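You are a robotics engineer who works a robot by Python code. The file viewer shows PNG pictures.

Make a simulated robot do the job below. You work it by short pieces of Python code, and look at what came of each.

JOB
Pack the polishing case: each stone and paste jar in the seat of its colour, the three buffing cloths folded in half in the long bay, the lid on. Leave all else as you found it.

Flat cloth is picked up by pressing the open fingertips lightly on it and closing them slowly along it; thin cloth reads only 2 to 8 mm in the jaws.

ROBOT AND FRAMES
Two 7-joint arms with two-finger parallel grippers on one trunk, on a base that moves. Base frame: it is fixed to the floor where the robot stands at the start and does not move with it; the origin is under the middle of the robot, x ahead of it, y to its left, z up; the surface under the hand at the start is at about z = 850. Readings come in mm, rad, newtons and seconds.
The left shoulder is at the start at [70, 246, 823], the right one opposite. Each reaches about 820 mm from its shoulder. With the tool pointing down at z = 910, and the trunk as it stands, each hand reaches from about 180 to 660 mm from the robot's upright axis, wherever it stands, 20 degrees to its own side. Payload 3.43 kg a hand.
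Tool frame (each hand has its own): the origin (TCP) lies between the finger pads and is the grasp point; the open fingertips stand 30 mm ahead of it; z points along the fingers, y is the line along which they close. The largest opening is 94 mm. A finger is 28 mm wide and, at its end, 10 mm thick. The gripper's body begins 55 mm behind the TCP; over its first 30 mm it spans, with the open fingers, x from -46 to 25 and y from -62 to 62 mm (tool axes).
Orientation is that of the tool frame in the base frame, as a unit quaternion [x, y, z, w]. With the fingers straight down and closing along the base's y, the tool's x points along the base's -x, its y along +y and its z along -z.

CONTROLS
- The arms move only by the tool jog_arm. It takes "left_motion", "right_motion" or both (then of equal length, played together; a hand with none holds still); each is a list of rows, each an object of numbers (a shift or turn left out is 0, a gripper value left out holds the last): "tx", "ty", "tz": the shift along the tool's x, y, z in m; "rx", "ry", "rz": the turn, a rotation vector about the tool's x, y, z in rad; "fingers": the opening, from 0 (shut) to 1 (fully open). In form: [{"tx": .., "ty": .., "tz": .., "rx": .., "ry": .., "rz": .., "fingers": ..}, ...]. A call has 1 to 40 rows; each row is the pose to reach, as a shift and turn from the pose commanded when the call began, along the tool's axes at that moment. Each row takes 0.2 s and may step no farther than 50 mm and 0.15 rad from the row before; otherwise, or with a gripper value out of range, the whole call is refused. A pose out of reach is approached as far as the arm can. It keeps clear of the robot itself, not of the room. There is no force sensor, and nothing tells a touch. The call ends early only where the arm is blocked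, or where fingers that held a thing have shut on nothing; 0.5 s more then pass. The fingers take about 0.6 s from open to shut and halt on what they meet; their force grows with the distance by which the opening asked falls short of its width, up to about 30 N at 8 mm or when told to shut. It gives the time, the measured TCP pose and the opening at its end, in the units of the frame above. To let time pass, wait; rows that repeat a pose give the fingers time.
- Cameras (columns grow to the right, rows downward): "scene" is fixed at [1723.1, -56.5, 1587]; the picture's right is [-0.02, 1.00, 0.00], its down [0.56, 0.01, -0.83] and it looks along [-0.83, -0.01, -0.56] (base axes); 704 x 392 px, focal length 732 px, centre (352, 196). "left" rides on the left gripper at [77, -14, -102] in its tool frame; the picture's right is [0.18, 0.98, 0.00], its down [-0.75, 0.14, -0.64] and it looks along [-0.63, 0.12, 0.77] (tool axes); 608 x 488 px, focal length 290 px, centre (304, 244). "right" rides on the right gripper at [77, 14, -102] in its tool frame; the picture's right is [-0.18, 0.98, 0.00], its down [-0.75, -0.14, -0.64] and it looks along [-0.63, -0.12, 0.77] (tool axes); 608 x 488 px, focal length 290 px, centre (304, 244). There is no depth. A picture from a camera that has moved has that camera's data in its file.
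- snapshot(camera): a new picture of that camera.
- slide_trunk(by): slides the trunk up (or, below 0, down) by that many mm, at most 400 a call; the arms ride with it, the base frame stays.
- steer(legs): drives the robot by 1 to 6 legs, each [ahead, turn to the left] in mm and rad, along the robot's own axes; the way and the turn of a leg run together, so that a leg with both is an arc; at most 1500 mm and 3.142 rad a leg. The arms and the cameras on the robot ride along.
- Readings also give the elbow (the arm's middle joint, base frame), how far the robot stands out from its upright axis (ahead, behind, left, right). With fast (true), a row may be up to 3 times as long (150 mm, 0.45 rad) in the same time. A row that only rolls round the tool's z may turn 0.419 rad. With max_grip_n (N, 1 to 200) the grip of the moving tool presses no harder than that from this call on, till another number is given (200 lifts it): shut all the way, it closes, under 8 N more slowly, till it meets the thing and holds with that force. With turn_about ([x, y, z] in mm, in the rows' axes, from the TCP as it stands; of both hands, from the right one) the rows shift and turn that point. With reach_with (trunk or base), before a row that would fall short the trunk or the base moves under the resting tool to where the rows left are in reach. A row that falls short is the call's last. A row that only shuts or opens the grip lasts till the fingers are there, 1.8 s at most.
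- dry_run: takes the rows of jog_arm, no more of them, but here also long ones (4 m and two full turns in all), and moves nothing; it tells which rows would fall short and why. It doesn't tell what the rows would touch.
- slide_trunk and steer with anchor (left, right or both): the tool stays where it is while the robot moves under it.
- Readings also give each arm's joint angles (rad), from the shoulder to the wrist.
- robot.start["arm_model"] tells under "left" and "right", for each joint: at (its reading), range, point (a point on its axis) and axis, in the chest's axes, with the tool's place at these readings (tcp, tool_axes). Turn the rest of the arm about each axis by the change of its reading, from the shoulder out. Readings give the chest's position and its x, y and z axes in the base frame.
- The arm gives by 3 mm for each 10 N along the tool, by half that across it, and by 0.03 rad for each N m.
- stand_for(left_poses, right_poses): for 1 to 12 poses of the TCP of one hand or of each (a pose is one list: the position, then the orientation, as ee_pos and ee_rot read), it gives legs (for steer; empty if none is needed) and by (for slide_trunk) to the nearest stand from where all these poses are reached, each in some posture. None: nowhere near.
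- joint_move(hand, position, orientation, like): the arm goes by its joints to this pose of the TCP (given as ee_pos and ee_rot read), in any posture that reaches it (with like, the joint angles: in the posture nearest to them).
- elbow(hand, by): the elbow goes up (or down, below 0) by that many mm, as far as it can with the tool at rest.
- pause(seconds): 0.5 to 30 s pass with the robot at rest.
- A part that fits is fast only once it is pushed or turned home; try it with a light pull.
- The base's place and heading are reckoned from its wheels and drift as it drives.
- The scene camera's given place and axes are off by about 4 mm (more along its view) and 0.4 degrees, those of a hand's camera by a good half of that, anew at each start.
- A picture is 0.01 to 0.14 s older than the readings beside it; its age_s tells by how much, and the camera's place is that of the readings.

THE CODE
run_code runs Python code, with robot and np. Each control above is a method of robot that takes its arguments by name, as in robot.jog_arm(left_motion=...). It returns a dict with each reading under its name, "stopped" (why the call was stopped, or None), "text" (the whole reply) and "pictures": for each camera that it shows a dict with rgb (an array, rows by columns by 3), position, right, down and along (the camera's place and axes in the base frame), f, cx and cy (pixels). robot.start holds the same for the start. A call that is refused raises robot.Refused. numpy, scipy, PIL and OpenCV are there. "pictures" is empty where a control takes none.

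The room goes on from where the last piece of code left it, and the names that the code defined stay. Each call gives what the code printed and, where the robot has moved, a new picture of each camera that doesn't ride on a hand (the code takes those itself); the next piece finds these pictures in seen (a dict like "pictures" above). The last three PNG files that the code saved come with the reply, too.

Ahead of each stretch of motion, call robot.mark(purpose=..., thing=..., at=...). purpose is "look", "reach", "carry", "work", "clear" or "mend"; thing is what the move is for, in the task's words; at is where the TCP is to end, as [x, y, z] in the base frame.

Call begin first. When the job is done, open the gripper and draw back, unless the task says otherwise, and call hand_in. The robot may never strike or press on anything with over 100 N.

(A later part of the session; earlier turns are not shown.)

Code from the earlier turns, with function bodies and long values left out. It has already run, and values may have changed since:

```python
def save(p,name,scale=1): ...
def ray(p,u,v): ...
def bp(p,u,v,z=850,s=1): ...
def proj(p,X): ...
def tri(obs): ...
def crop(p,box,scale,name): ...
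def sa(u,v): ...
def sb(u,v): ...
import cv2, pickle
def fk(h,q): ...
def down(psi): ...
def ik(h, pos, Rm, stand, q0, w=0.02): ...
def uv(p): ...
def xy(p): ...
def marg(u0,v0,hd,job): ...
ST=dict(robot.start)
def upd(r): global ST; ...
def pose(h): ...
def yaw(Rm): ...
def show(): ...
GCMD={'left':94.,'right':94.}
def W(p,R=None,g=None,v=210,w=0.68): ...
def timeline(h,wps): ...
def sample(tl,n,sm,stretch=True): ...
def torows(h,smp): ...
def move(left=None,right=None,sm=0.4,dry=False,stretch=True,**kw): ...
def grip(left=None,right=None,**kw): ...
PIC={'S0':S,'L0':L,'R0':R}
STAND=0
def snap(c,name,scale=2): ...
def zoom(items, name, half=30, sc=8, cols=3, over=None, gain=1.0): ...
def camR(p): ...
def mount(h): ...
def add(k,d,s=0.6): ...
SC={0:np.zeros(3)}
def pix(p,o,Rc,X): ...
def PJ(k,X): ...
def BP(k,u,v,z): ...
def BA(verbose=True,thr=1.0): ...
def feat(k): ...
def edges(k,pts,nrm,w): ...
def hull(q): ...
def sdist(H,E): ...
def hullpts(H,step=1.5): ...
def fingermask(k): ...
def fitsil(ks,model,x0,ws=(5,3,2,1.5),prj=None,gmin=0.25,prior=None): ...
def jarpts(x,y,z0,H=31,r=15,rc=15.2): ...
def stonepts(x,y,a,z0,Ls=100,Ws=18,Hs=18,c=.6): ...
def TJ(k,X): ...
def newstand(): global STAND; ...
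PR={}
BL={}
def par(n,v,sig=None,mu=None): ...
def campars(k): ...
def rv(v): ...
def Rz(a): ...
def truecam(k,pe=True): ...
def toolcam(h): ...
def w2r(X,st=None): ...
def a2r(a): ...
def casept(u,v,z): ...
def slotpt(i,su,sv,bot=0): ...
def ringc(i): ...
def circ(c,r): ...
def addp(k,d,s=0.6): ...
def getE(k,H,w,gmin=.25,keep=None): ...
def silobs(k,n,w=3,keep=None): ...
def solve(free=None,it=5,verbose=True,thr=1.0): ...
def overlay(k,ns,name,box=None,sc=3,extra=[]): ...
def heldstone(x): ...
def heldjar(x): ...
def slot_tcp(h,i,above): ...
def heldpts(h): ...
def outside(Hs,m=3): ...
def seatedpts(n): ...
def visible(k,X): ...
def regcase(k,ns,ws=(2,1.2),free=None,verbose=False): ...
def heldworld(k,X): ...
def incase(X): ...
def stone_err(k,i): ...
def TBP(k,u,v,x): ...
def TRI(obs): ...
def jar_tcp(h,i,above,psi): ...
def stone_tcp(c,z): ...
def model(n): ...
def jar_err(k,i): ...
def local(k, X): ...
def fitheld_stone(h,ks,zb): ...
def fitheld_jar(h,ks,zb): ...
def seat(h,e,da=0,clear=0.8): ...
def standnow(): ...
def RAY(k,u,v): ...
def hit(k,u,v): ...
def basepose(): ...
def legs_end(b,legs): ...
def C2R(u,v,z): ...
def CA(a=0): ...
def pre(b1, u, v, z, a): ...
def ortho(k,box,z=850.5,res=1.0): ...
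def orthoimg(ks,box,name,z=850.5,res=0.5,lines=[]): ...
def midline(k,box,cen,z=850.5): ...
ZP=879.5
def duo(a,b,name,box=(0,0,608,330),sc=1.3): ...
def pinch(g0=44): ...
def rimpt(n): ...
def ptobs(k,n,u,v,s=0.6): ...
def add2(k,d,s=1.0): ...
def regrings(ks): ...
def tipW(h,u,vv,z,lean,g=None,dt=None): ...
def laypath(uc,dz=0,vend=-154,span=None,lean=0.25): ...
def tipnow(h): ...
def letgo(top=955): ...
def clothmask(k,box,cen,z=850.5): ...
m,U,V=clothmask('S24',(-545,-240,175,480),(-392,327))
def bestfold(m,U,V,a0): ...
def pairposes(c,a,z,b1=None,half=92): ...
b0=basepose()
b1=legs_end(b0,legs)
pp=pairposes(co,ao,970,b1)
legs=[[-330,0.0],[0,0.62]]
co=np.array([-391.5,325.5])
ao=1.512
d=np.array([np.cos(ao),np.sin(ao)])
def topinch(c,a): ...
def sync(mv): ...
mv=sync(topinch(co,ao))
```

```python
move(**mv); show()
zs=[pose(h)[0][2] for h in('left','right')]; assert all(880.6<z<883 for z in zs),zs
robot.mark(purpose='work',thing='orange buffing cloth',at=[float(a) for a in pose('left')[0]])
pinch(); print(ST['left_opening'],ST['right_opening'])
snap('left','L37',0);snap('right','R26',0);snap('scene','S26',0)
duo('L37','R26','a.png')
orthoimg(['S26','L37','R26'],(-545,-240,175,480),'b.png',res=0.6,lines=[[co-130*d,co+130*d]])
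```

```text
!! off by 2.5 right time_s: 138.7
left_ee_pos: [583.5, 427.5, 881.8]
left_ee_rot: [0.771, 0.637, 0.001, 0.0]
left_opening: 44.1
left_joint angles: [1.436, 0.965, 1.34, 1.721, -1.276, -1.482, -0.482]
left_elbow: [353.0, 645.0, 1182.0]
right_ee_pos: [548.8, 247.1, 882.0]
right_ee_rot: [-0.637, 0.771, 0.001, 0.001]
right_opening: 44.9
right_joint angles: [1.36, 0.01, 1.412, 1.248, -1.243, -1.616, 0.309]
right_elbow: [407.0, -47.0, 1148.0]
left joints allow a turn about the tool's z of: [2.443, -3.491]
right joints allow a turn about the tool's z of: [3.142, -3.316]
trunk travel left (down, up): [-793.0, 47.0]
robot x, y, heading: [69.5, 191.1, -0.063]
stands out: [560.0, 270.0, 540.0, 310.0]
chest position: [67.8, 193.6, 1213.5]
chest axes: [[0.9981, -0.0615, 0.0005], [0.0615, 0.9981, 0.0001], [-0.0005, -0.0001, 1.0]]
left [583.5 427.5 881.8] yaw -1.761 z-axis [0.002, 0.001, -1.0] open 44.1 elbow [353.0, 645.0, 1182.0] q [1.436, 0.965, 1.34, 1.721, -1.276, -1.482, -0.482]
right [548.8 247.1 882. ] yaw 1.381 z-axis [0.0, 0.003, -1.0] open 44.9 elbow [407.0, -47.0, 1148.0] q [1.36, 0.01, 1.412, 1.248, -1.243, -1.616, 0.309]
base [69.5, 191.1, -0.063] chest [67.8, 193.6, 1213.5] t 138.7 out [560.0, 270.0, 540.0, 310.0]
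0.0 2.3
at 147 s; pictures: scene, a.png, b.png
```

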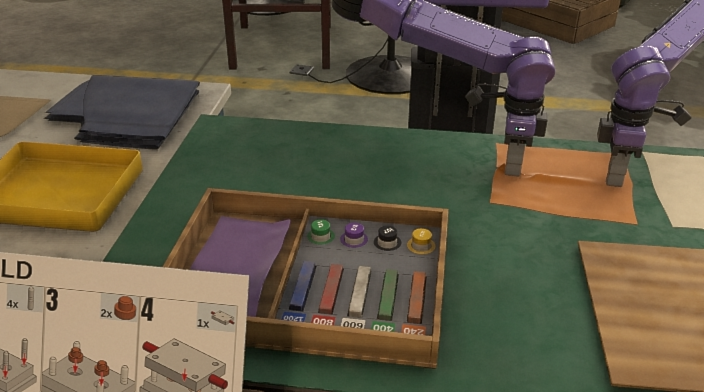

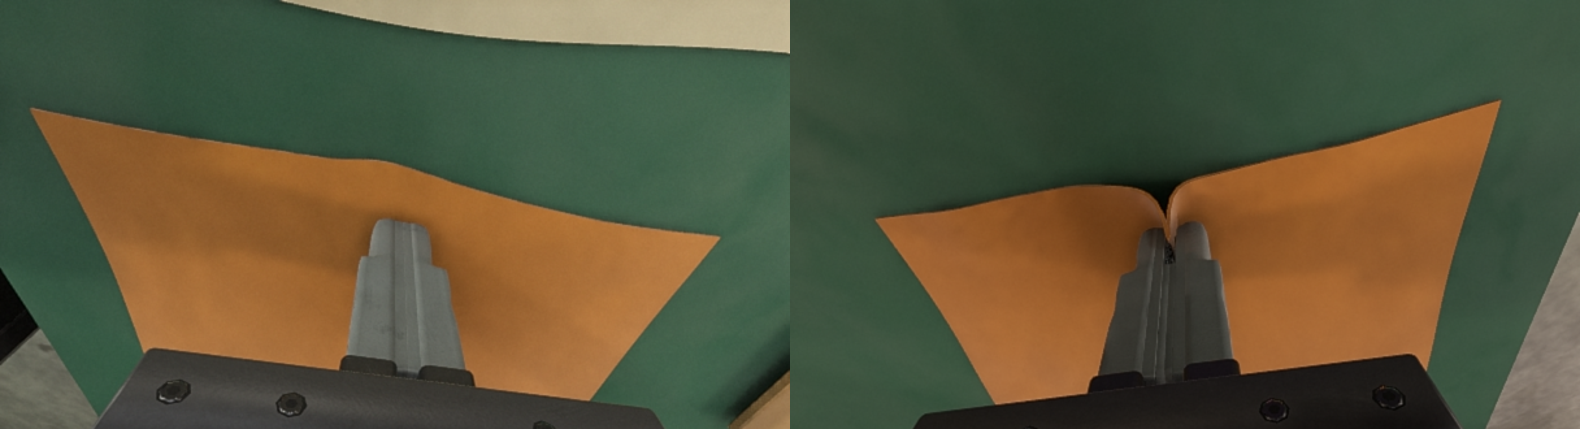

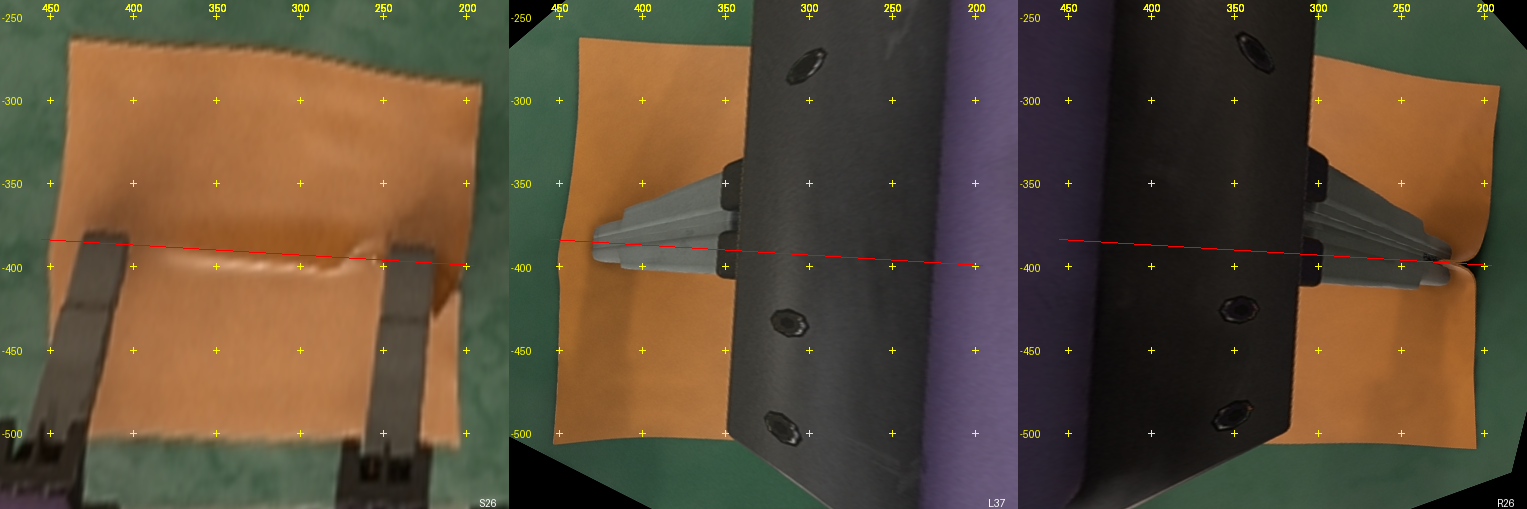

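```python
robot.mark(purpose='mend',thing='orange buffing cloth',at=[float(a) for a in C2R(-386.5,412,879)])
pl,Rl=pose('left'); tgt=C2R(-386.5,412,879.2+2.3)  # rows count from the commanded pose, 2.3 mm under the measured one
w=[W(pl+[0,0,12],None,0),W(tgt+[0,0,11],down(yaw(Rl)),56),W(tgt+[0,0,9],None,56),W(tgt,None,56)]
for a,dt in zip(w,(0.3,0.5,0.3,0.5)): a['dt']=dt
move(left=w,sm=0.2); show()
snap('left','L38',0)
def pinch1(h,g0):
    rows=[dict(fingers=float(g/94)) for g in list(np.arange(g0-5,4,-5.5))+[0]]
    r=upd(robot.jog_arm(**{h+'_motion':rows},max_grip_n=25)); GCMD[h]=0; return r
assert 880.6<pose('left')[0][2]<883.5 and ST['left_opening']>50
pinch1('left',ST['left_opening']); show()
snap('left','L39',0);snap('right','R27',0);snap('scene','S27',0)
duo('L38','L39','a.png')
orthoimg(['S27','L39','R27'],(-545,-240,175,480),'b.png',res=0.6,lines=[[co-130*d,co+130*d]])
```

```text
left [582.2 423.5 881.8] yaw -1.758 z-axis [0.003, 0.003, -1.0] open 56.5 elbow [354.0, 644.0, 1180.0] q [1.442, 0.958, 1.339, 1.728, -1.274, -1.487, -0.464]
right [548.1 247.9 882. ] yaw 1.381 z-axis [0.005, -0.003, -1.0] open 2.3 elbow [407.0, -47.0, 1148.0] q [1.367, 0.007, 1.408, 1.25, -1.237, -1.618, 0.318]
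base [69.5, 191.1, -0.063] chest [67.4, 193.9, 1211.4] t 148.6 out [550.0, 270.0, 540.0, 310.0]
left [583.3 423.  881.8] yaw -1.763 z-axis [0.0, 0.003, -1.0] open 2.3 elbow [355.0, 643.0, 1181.0] q [1.445, 0.955, 1.337, 1.723, -1.271, -1.487, -0.471]
right [548.2 248.  882. ] yaw 1.381 z-axis [0.003, -0.003, -1.0] open 2.3 elbow [407.0, -47.0, 1148.0] q [1.367, 0.007, 1.408, 1.251, -1.236, -1.618, 0.318]
base [69.5, 191.1, -0.063] chest [67.8, 193.8, 1211.3] t 151.5 out [560.0, 270.0, 540.0, 310.0]
at 152 s; pictures: scene, a.png, b.png
```

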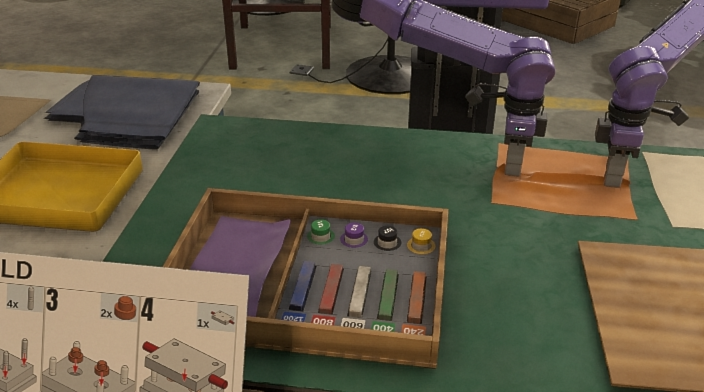

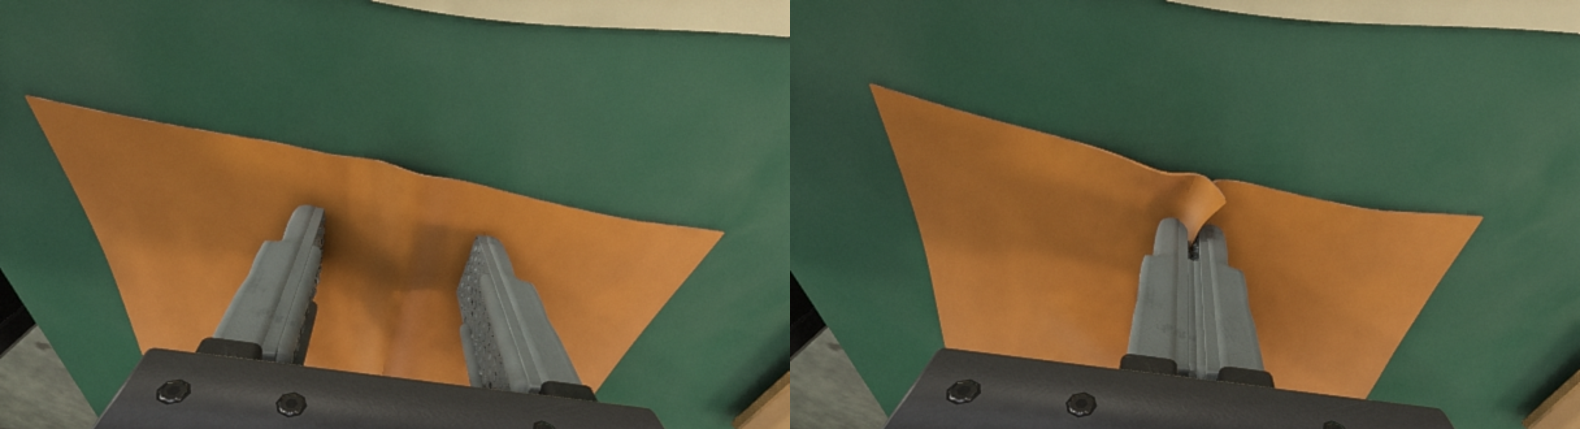

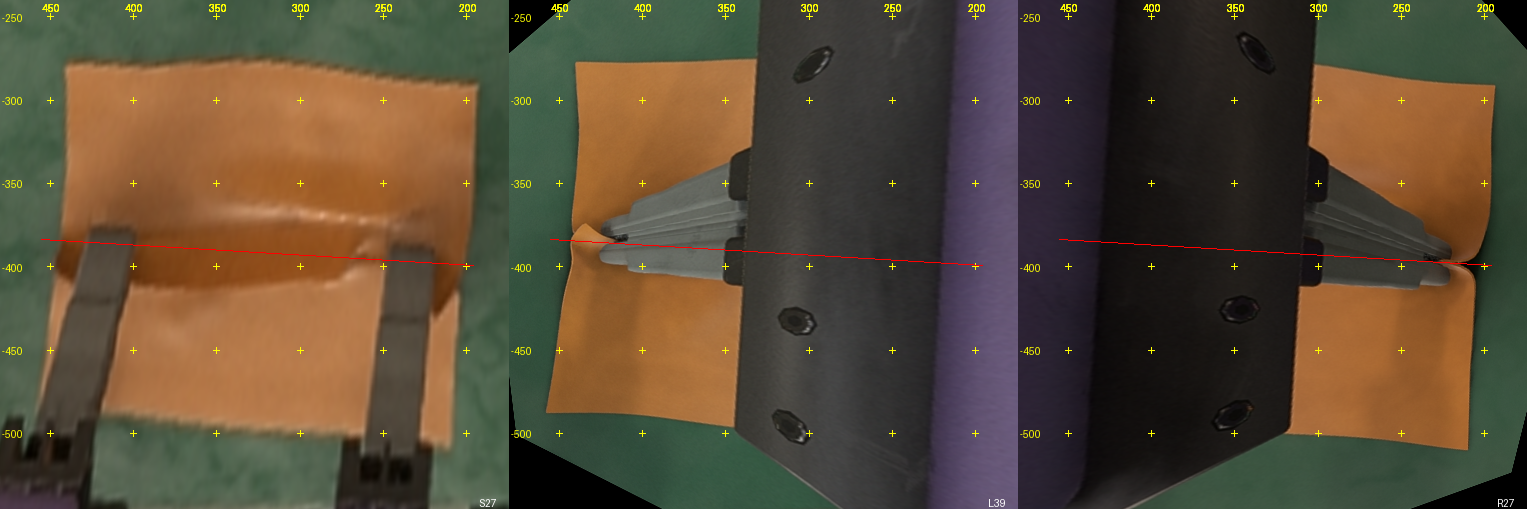

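```python
def liftpair(rel_c,rel_a,ztop=1062,zoff=2.3):
    pl,Rl=pose('left'); pr,Rr=pose('right'); c0=(pl+pr)/2; dv=pl-pr; half=np.hypot(*dv[:2])/2; a0=np.arctan2(dv[1],dv[0])
    b=ST['robot x, y, heading']; c1=Rz(b[2])@[rel_c[0],rel_c[1],0]+[b[0],b[1],0]; a1=b[2]+rel_a; out={'left':[],'right':[]}
    for t,z,dt in[(0,975,0.9)]+[(t,975+(ztop-975)*min(1,t*1.6),max(abs(a1-a0)/0.62,np.linalg.norm((c1-c0)[:2])/130)/5) for t in(.2,.4,.6,.8,1)]:
        c=c0+(c1-c0)*t; a=a0+(a1-a0)*t; e=np.array([np.cos(a),np.sin(a),0])*half
        for h,s,Rm in(('left',1,Rl),('right',-1,Rr)):
            w=W([*(c+s*e)[:2],z+zoff],down(yaw(Rm)+a-a0)); w['dt']=dt; out[h].append(w)
    return out
mv=liftpair((555,160),0.535); move(**mv,dry=True)
robot.mark(purpose='work',thing='orange buffing cloth',at=[float(a) for a in mv['left'][-1]['p']])
move(**mv); show()
snap('left','L40',0);snap('right','R28',0);snap('scene','S28',0)
duo('L40','R28','a.png'); crop(PIC['S28'],(480,30,704,230),4,'b.png')
```

```text
DRY 14 every row is in reach
!! off by 3.0 left time_s: 154.9
left_ee_pos: [713.3, 357.9, 1061.7]
left_ee_rot: [0.971, 0.239, -0.001, 0.001]
left_opening: 2.3
left_joint angles: [1.635, 0.504, 1.578, 1.077, -0.876, -1.997, -1.365]
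left_elbow: [427.0, 532.0, 1231.0]
right_ee_pos: [555.3, 274.4, 1062.2]
right_ee_rot: [-0.24, 0.971, 0.002, -0.002]
right_opening: 2.3
right_joint angles: [1.796, -0.063, 1.408, 1.22, -0.733, -1.792, 1.267]
right_elbow: [406.0, -26.0, 1273.0]
left joints allow a turn about the tool's z of: [1.745, -5.236]
right joints allow a turn about the tool's z of: [2.094, -4.887]
trunk travel left (down, up): [-793.0, 47.0]
robot x, y, heading: [69.5, 191.1, -0.063]
stands out: [720.0, 270.0, 430.0, 310.0]
chest position: [68.6, 193.9, 1213.4]
chest axes: [[0.9981, -0.0615, -0.0001], [0.0615, 0.9981, -0.0002], [0.0002, 0.0002, 1.0]]
!! off by 2.6 right time_s: 154.9
left_ee_pos: [713.3, 357.9, 1061.7]
left_ee_rot: [0.971, 0.239, -0.001, 0.001]
left_opening: 2.3
left_joint angles: [1.635, 0.504, 1.578, 1.077, -0.876, -1.997, -1.365]
left_elbow: [427.0, 532.0, 1231.0]
right_ee_pos: [555.3, 274.4, 1062.2]
right_ee_rot: [-0.24, 0.971, 0.002, -0.002]
right_opening: 2.3
right_joint angles: [1.796, -0.063, 1.408, 1.22, -0.733, -1.792, 1.267]
right_elbow: [406.0, -26.0, 1273.0]
left joints allow a turn about the tool's z of: [1.745, -5.236]
right joints allow a turn about the tool's z of: [2.094, -4.887]
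trunk travel left (down, up): [-793.0, 47.0]
robot x, y, heading: [69.5, 191.1, -0.063]
stands out: [720.0, 270.0, 430.0, 310.0]
chest position: [68.6, 193.9, 1213.4]
chest axes: [[0.9981, -0.0615, -0.0001], [0.0615, 0.9981, -0.0002], [0.0002, 0.0002, 1.0]]
left [ 713.3  357.9 1061.7] yaw -2.659 z-axis [-0.001, -0.002, -1.0] open 2.3 elbow [427.0, 532.0, 1231.0] q [1.635, 0.504, 1.578, 1.077, -0.876, -1.997, -1.365]
right [ 555.3  274.4 1062.2] yaw 0.485 z-axis [-0.005, 0.003, -1.0] open 2.3 elbow [406.0, -26.0, 1273.0] q [1.796, -0.063, 1.408, 1.22, -0.733, -1.792, 1.267]
base [69.5, 191.1, -0.063] chest [68.6, 193.9, 1213.4] t 154.9 out [720.0, 270.0, 430.0, 310.0]
at 155 s; pictures: scene, a.png, b.png
```

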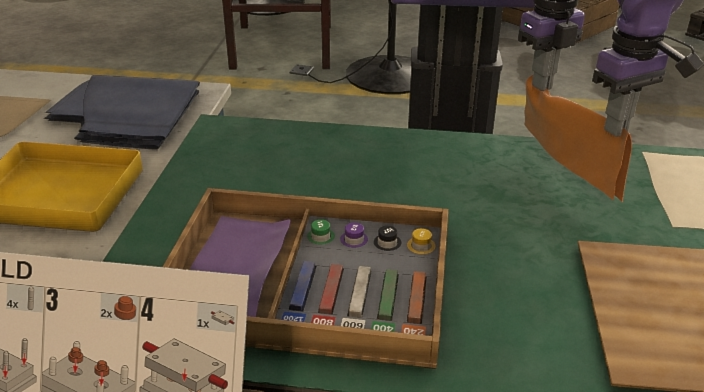

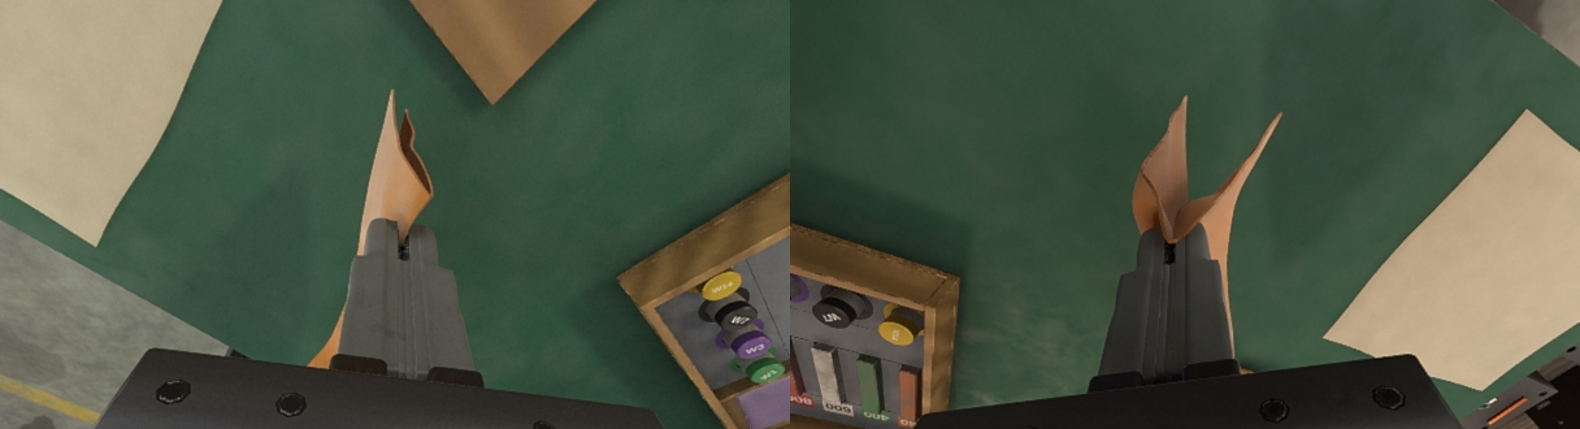

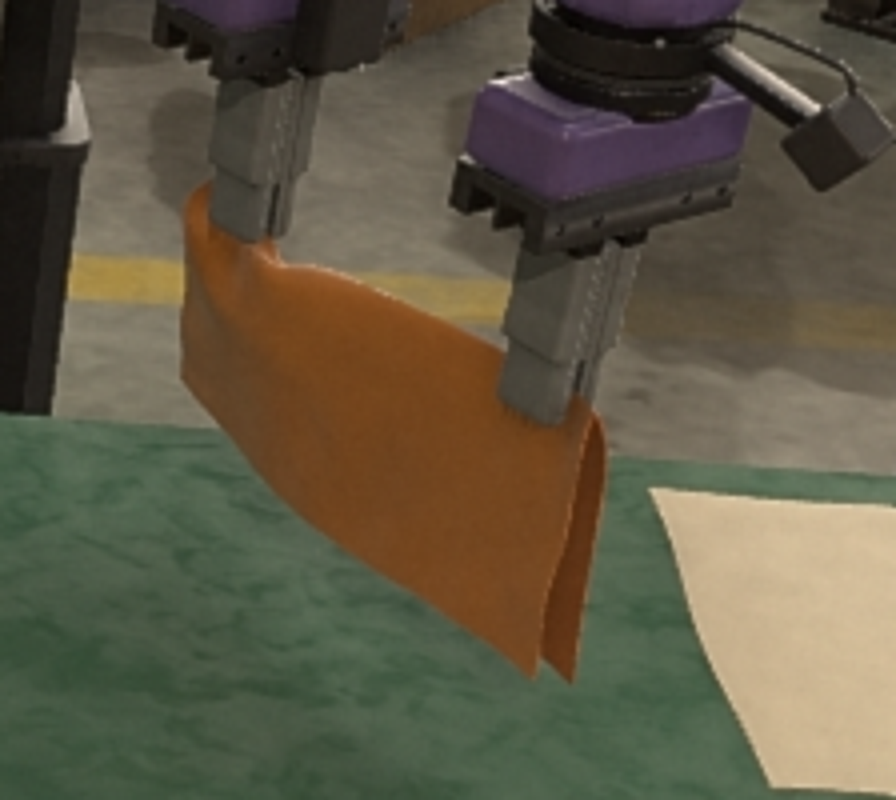

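```python
zoom([('R28',310,135),('L40',305,130)],'a.png',half=80,sc=5,cols=2)
def TBz(k,u,v,z):
    p=PIC[k];o,Rc=toolcam(p['cam']); d=Rc@np.array([(u-p['cx'])/p['f'],(v-p['cy'])/p['f'],1]); return o+d*(z-o[2])/d[2]
for k,pp in(('R28',[((1187-790)/1.3,96/1.3),((1281-790)/1.3,113/1.3)]),('L40',[(392/1.3,90/1.3),(407/1.3,110/1.3)])): print(k,[TBz(k,u,v,136) for u,v in pp])
for a,b in(((392/1.3,90/1.3),(480+573/4,30+685/4)),((407/1.3,110/1.3),(480+536/4,30+680/4))): print(TRI([('L40',*a),('S28',*b)]))
print(TRI([('R28',(1187-790)/1.3,96/1.3),('S28',480+183/4,30+378/4)]))
```

```text
R28 [array([ 36.5,  10.8, 136. ]), array([ 18.5,  61.4, 136. ])]
L40 [array([ 38.6,  -9.4, 136. ]), array([ 30.6,   0.6, 136. ])]
(array([744. , 373. , 921.3]), [0.8, 0.8])
(array([741.1, 359.7, 921.3]), [0.2, 0.2])
(array([516. , 257.9, 936.2]), [0.0, 0.0])
at 155 s; pictures: a.png
```

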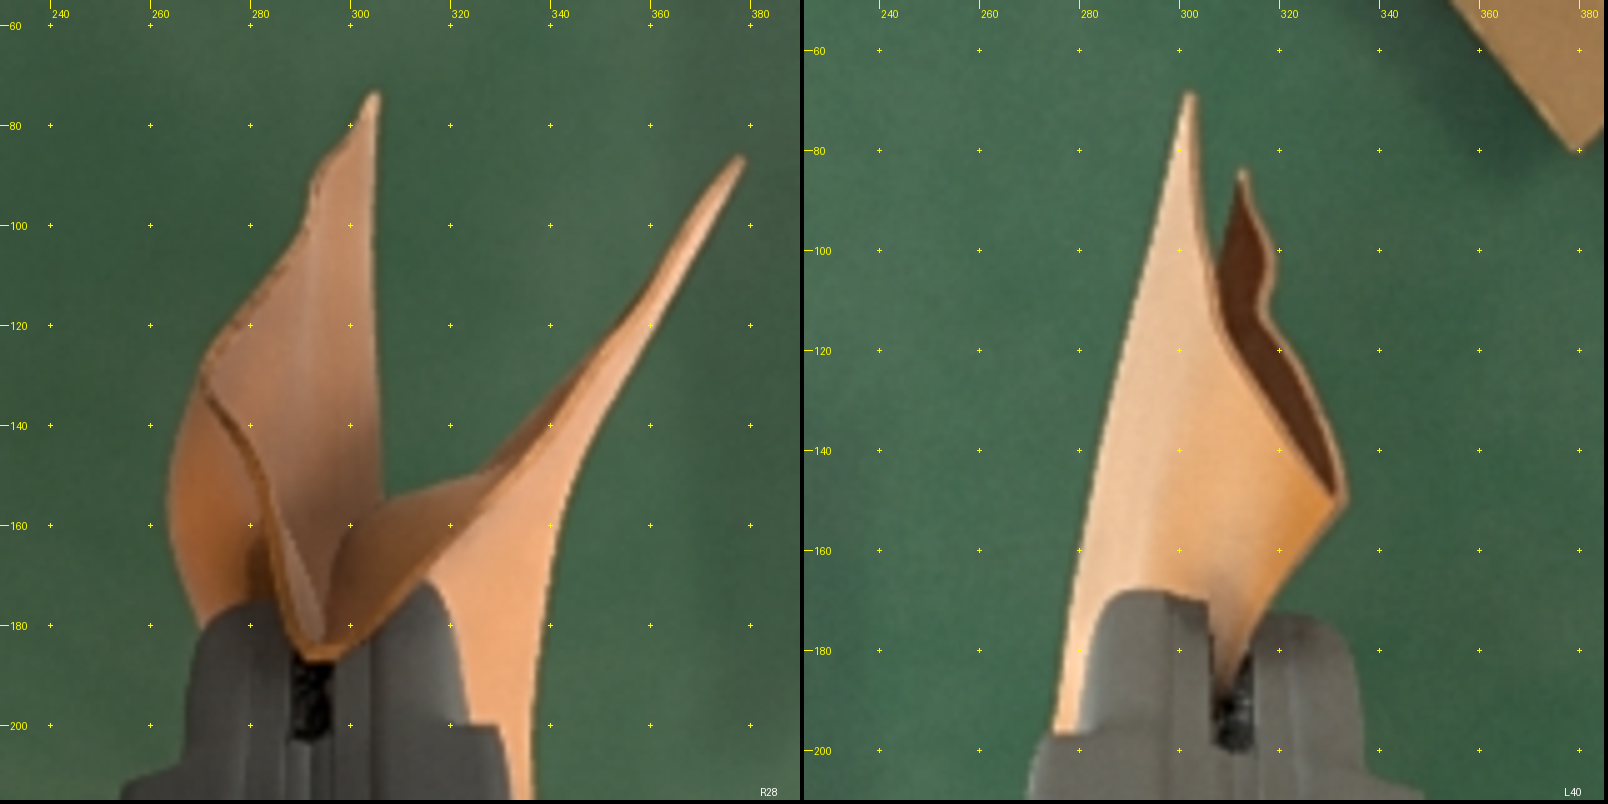

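```python
b0=basepose(); legs=[[0,-0.465-b0[2]],[332,-0.13]]; legs=[[float(a) for a in l] for l in legs]; print(legs_end(b0,legs).round(3).tolist())
robot.mark(purpose='carry',thing='orange buffing cloth',at=[float(a) for a in casept(54,-247,905)])
r=upd(robot.steer(legs=legs)); show(); newstand(); par('sc_%d'%STAND,SC[STAND],[40,40,.06])
snap('left','L41');snap('right','R29');snap('scene','S29',0)
print(basepose().round(3).tolist())
for k in('L41','R29'): print(k,{n:(PJ(k,rimpt(n))*2).round().tolist() for n in('Kn-','Kn+','Kf-','Kf+')})
```

```text
[-579.233, -51.059, -0.595]
left [ 934.5 -289.5 1062.5] yaw 2.945 z-axis [-0.002, -0.002, -1.0] open 2.3 elbow [822.0, 25.0, 1231.0] q [1.637, 0.506, 1.576, 1.079, -0.874, -1.997, -1.365]
right [ 758.7 -255.9 1062.4] yaw -0.196 z-axis [0.0, 0.002, -1.0] open 2.3 elbow [455.0, -398.0, 1274.0] q [1.799, -0.061, 1.403, 1.227, -0.735, -1.785, 1.271]
base [329.5, -11.9, -0.734] chest [329.3, -13.7, 1213.4] t 159.8 out [720.0, 270.0, 430.0, 310.0]
[-581.621, -51.362, -0.606]
L41 {'Kn-': [621.0, 599.0], 'Kn+': [-2.0, 554.0], 'Kf-': [727.0, 72.0], 'Kf+': [-538.0, -112.0]}
R29 {'Kn-': [434.0, 99.0], 'Kn+': [1831.0, -355.0], 'Kf-': [623.0, 599.0], 'Kf+': [1288.0, 486.0]}
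at 161 s; pictures: scene, L41.png, R29.png
```

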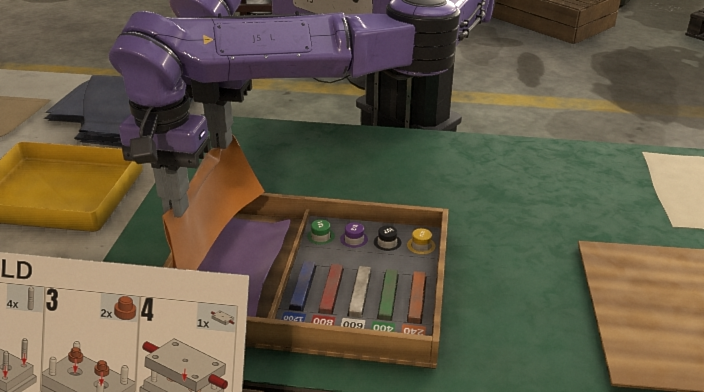

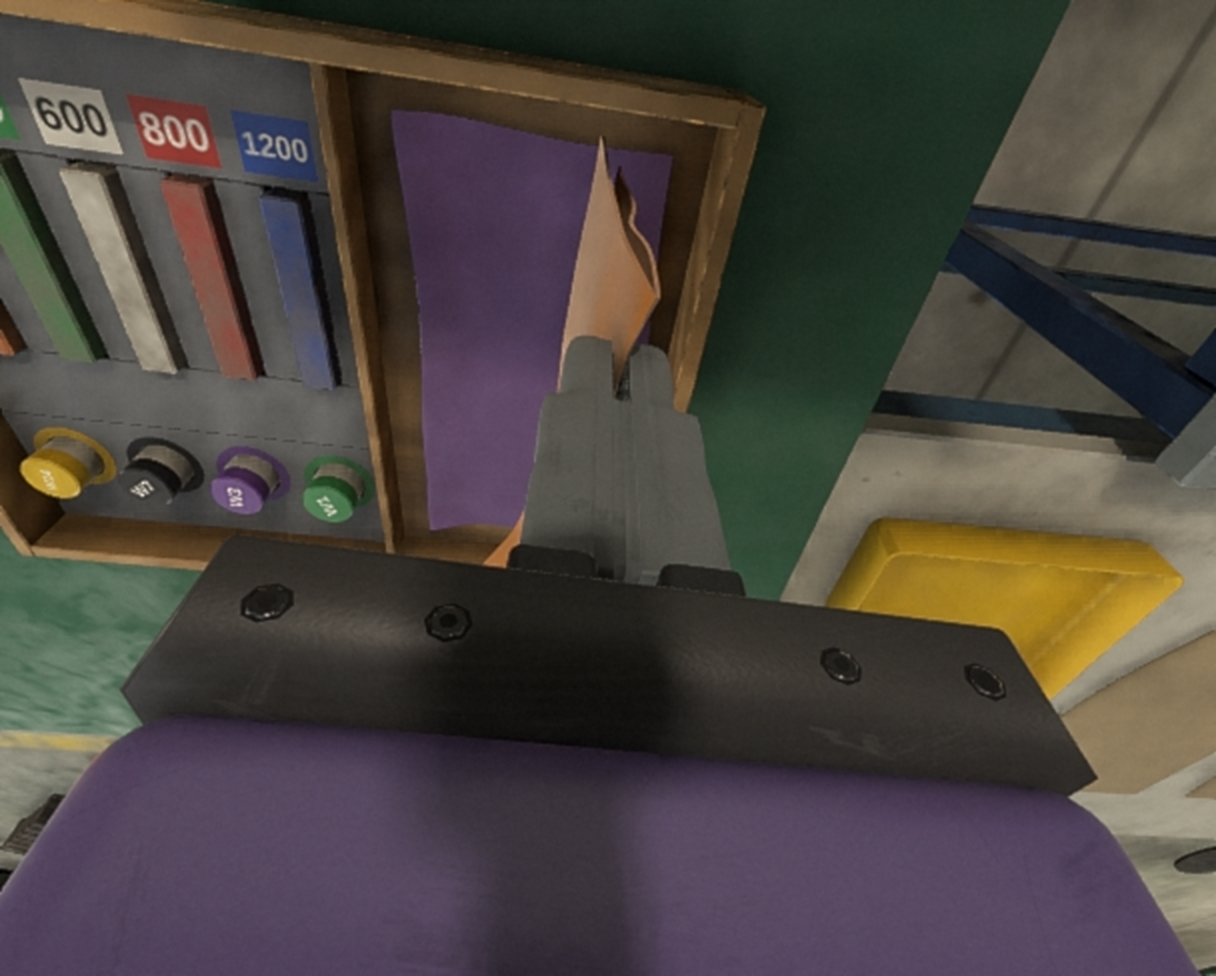

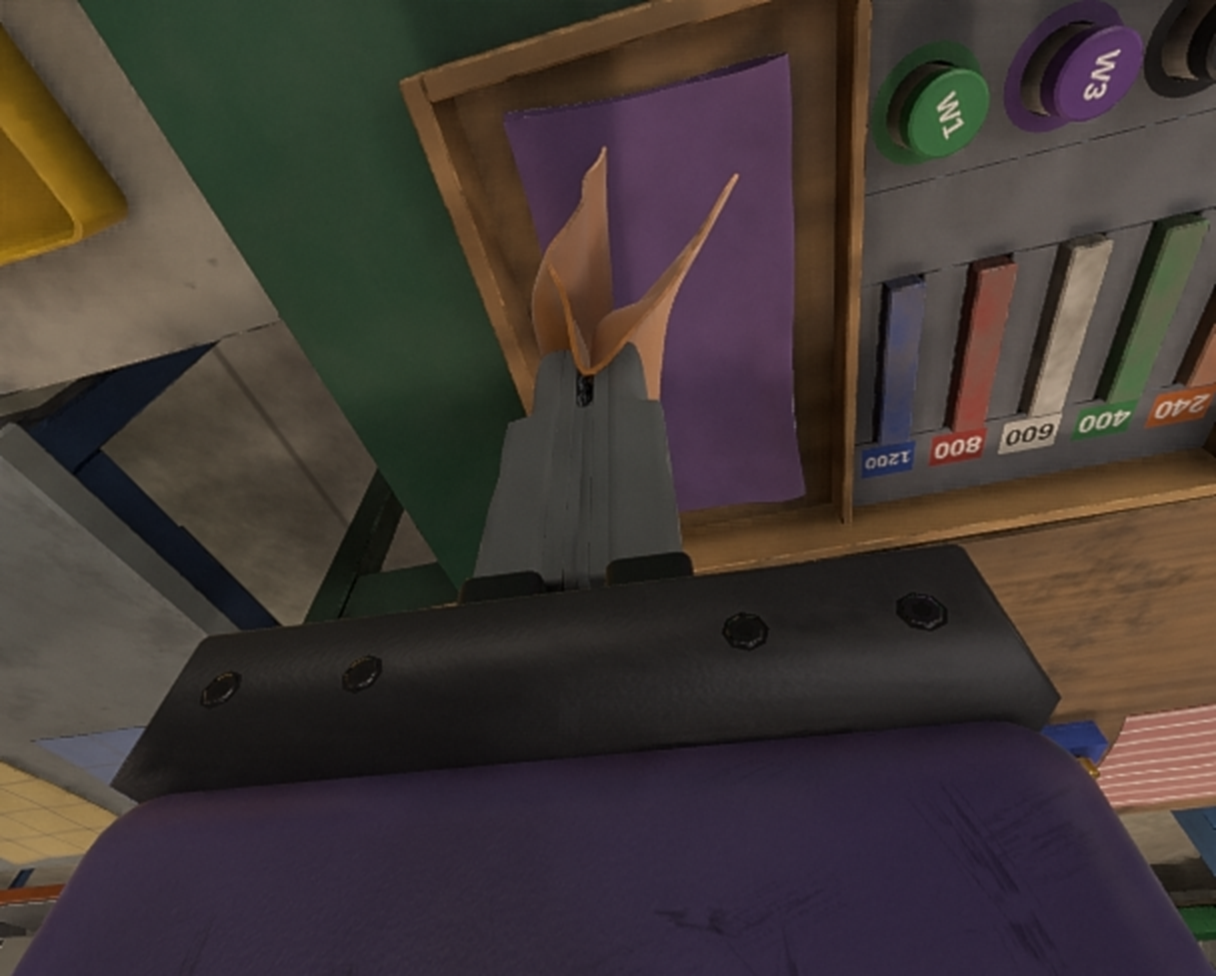

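```python
add2('L41',{'Kf-':(766,106),'Kn+':(20,555)},1.0); add2('R29',{'Kn-':(400,82)},1.0)
solve(free=['sc_6'],it=3,verbose=False); regrings(['L41','R29']); print(basepose().round(3).tolist(),tipnow('left'),tipnow('right'))
print({k:np.round(BL[k][0](),1).tolist() for k in[('L41','Kf-'),('L41','Kn+'),('R29','Kn-')]})
def laypath2(uc,dz,lean=0.2,vend=-241):
    span=np.linalg.norm(pose('left')[0]-pose('right')[0]); out={}
    for h,u in(('left',uc+span/2),('right',uc-span/2)):
        out[h]=[tipW(h,u,-137,1022,-0.04,dt=1.0),tipW(h,u,-130,975+dz,-0.1,dt=0.6),tipW(h,u,-169,953+dz,-lean*.8,dt=0.6),tipW(h,u,-208,912+dz,-lean,dt=0.7),tipW(h,u,vend,871+dz,-lean,dt=0.7)]
    return out
lp=laypath2(-35.5,5)
l2={h:lp[h]+[tipW(h,u,-251,905,-.15,dt=.6),tipW(h,u,-245,945,0,dt=.6)] for h,u in(('left',54),('right',-125))}
move(**l2,dry=True)
```

```text
[-577.535, -47.378, -0.588] [  61.4 -234.  1032.5] [-117.4 -226.2 1032.4]
{('L41', 'Kf-'): [-0.3, -0.5], ('L41', 'Kn+'): [-0.1, 0.7], ('R29', 'Kn-'): [-0.4, 0.2]}
DRY 26 every row is in reach
at 161 s; pictures: scene
```

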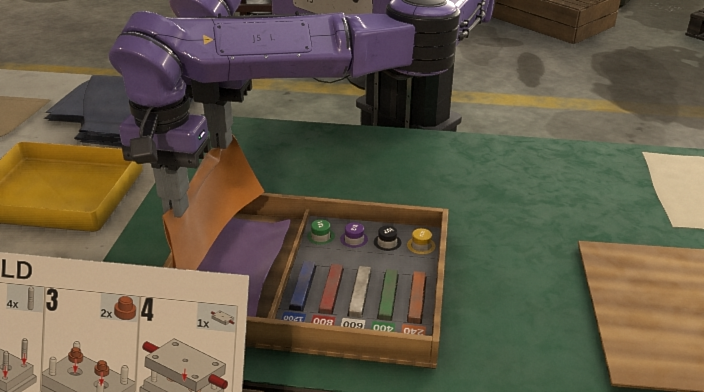

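```python
move(**lp); show()
snap('left','L42',0);snap('right','R30',0);snap('scene','S30',0)
duo('L42','R30','a.png'); crop(PIC['S30'],(150,170,340,350),5,'b.png')
```

```text
left [ 925.5 -301.9  905. ] yaw 2.993 z-axis [0.031, 0.197, -0.98] open 2.3 elbow [784.0, -41.0, 1164.0] q [1.41, 0.241, 1.45, 0.731, -1.066, -1.85, -1.454]
right [ 748.7 -275.4  905. ] yaw -0.143 z-axis [0.026, 0.194, -0.981] open 2.3 elbow [440.0, -426.0, 1178.0] q [1.47, 0.044, 1.335, 1.218, -0.998, -1.429, 0.949]
base [329.5, -11.9, -0.734] chest [329.7, -14.4, 1213.7] t 165.9 out [730.0, 270.0, 360.0, 310.0]
at 166 s; pictures: scene, a.png, b.png
```

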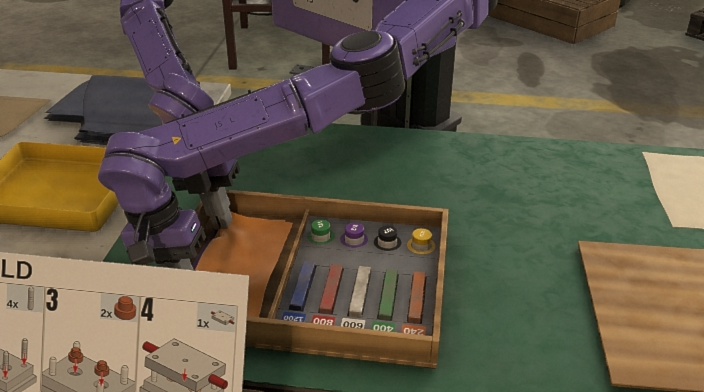

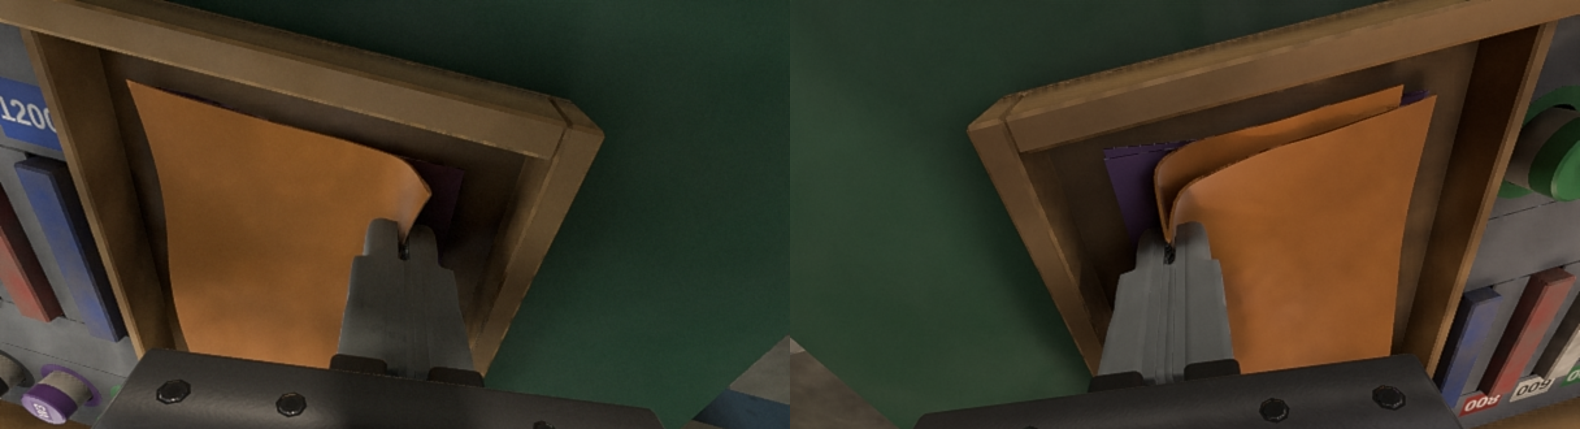

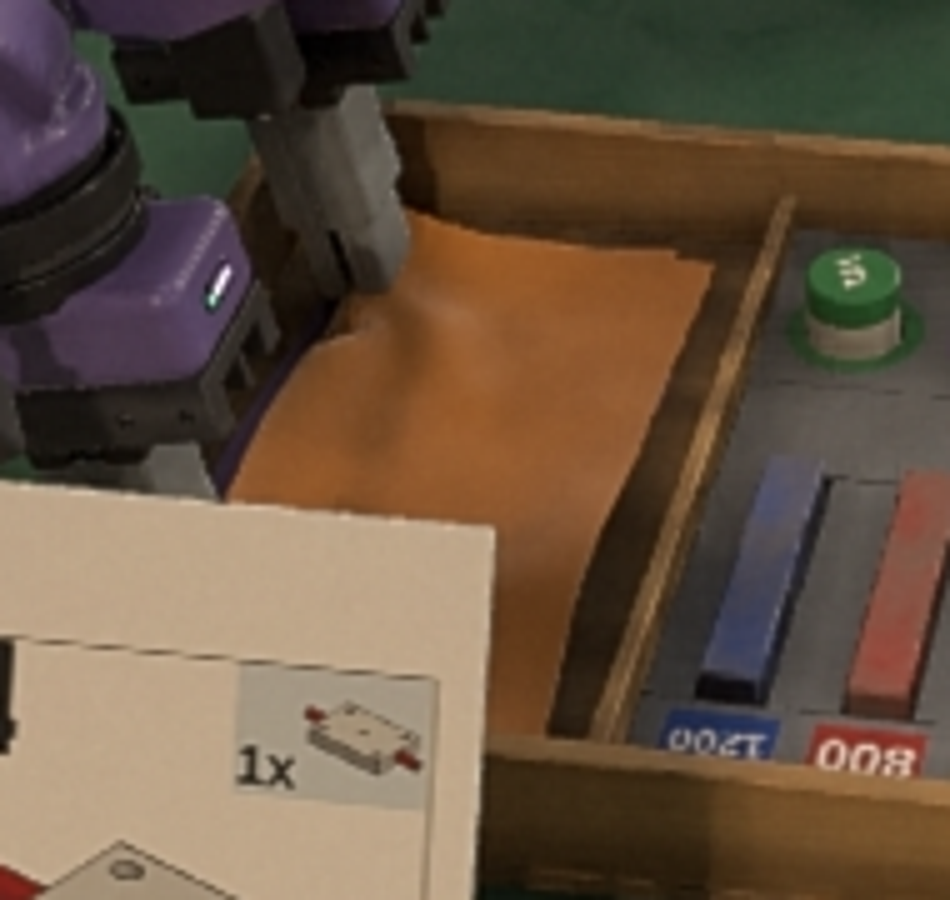

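```python
out={}
for h in('left','right'):
    u,v,z=tipnow(h); print(u,v,z)
    out[h]=[tipW(h,u,v-1,z+1,-.2,22,dt=0.6),tipW(h,u,v-10,z+22,-.15,22,dt=0.6),tipW(h,u,v-10,z+38,-.1,24,dt=0.3),tipW(h,u,v+5,945,0,54,dt=0.5)]
robot.mark(purpose='clear',thing='orange buffing cloth',at=[float(a) for a in casept(54,-236,975)])
move(**out,dry=True); move(**out); show()
snap('left','L43',0);snap('right','R31',0);snap('scene','S31',0)
duo('L43','R31','a.png'); orthoimg(['L43','R31','S31'],(-195,125,-295,-95),'b.png',z=867,res=0.4)
```

```text
54.39221806442547 -241.5031548066108 875.6040792153693
-124.51071697858326 -241.16231247525107 875.5779780760045
DRY 12 every row is in reach
left [ 927.3 -291.4  975.2] yaw 2.999 z-axis [-0.002, 0.002, -1.0] open 53.5 elbow [822.0, 26.0, 1193.0] q [1.494, 0.508, 1.553, 1.107, -1.042, -1.805, -1.381]
right [ 750.1 -265.5  974.5] yaw -0.152 z-axis [-0.001, 0.008, -1.0] open 53.8 elbow [454.0, -410.0, 1231.0] q [1.656, -0.028, 1.321, 1.278, -0.925, -1.616, 1.173]
base [329.5, -11.9, -0.734] chest [330.0, -14.6, 1213.8] t 168.8 out [710.0, 270.0, 430.0, 310.0]
at 169 s; pictures: scene, a.png, b.png
```

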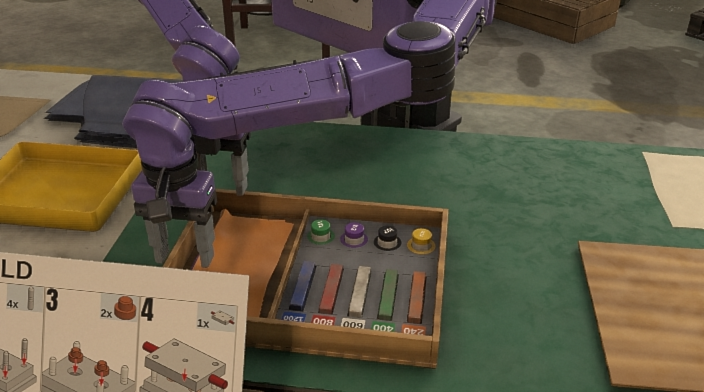

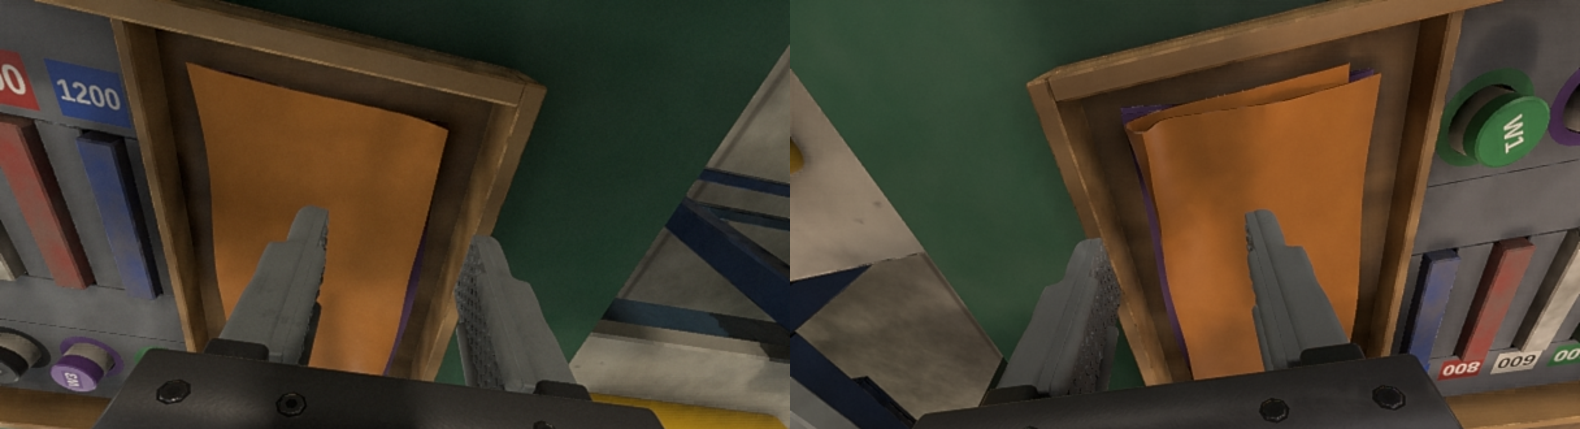

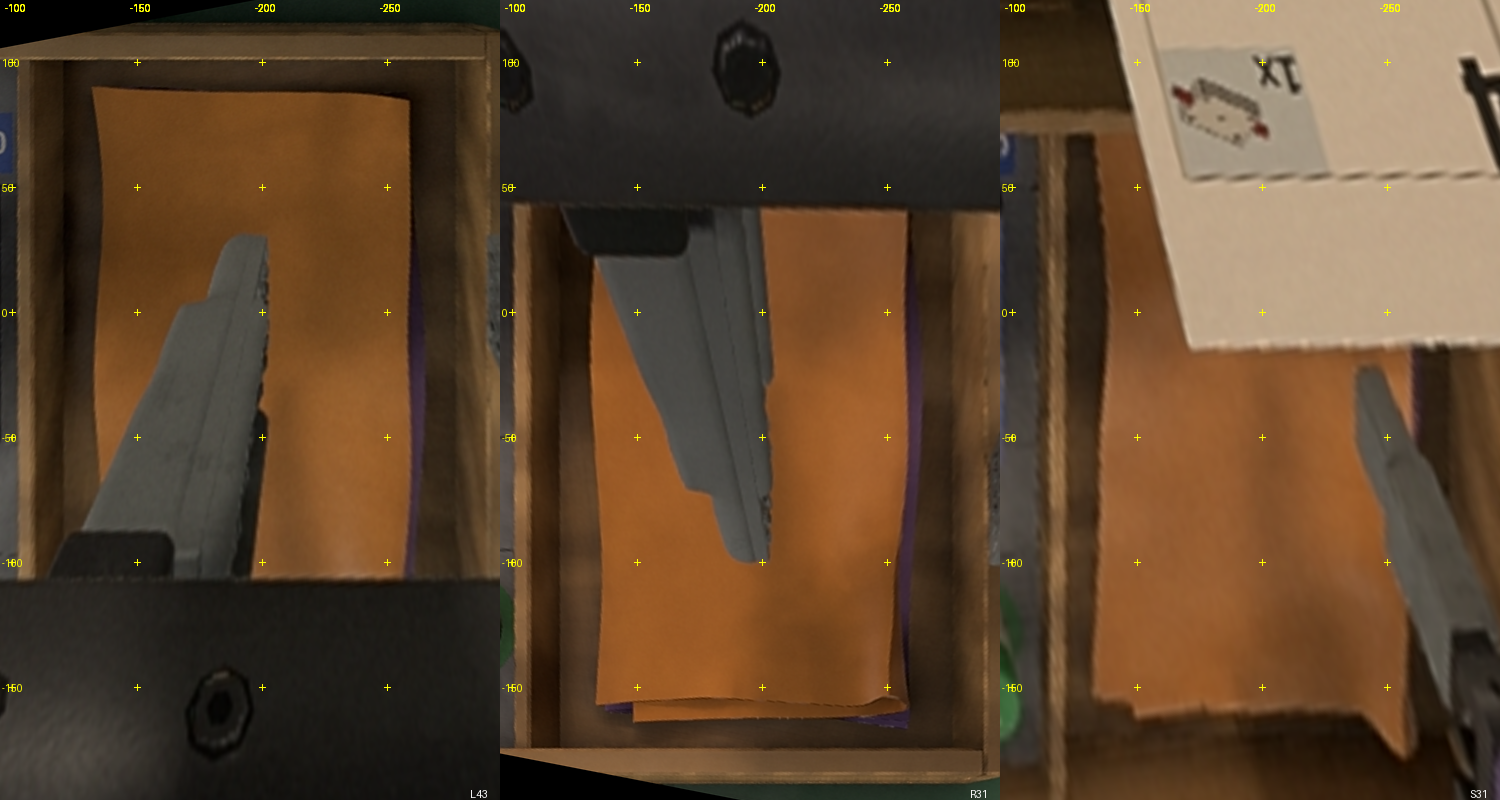

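```python
zoom([('R31',280,105),('S31',232,222)],'a.png',half=40,sc=9,cols=2)
```

```text
at 169 s; pictures: a.png
```

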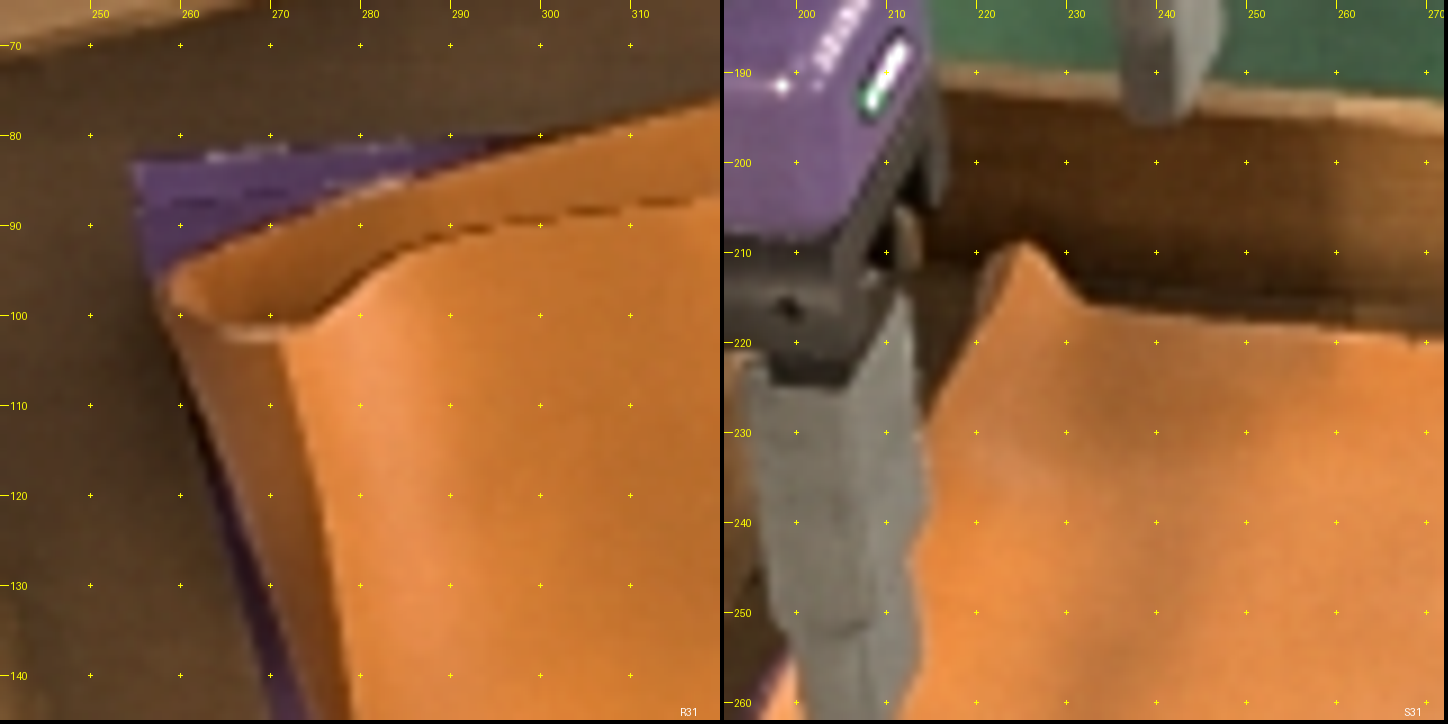

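```python
X,e=TRI([('R31',270,102.3),('S31',225.3,208.8)]); print('crest',incase(X),e)
X,e=TRI([('R31',(1381-790)/1.3,74/1.3),('R30',(1437-790)/1.3,96/1.3),('S31',150+715/5,170+265/5)]); print('top corner',incase(X),e)
print([incase(PR['lm_cl_'+n]) for n in('c1','c4','c3')], incase(BP('R28',(1484-790)/1.3,390/1.3,850.5)))
orthoimg(['S31','L0','R28','R25'],(-560,-230,460,780),'a.png',res=0.8)
```

```text
crest [-156.8 -248.8  882.7] [0.1, 0.1]
top corner [-156.3 -133.7  867.1] [0.3, 0.3, 0.6]
[array([-517. ,  489.1,  850.4]), array([-266.3,  496.7,  850.5]), array([-275.2,  745.1,  850.5])] [-277.3  745.4  850.5]
at 169 s; pictures: a.png
```

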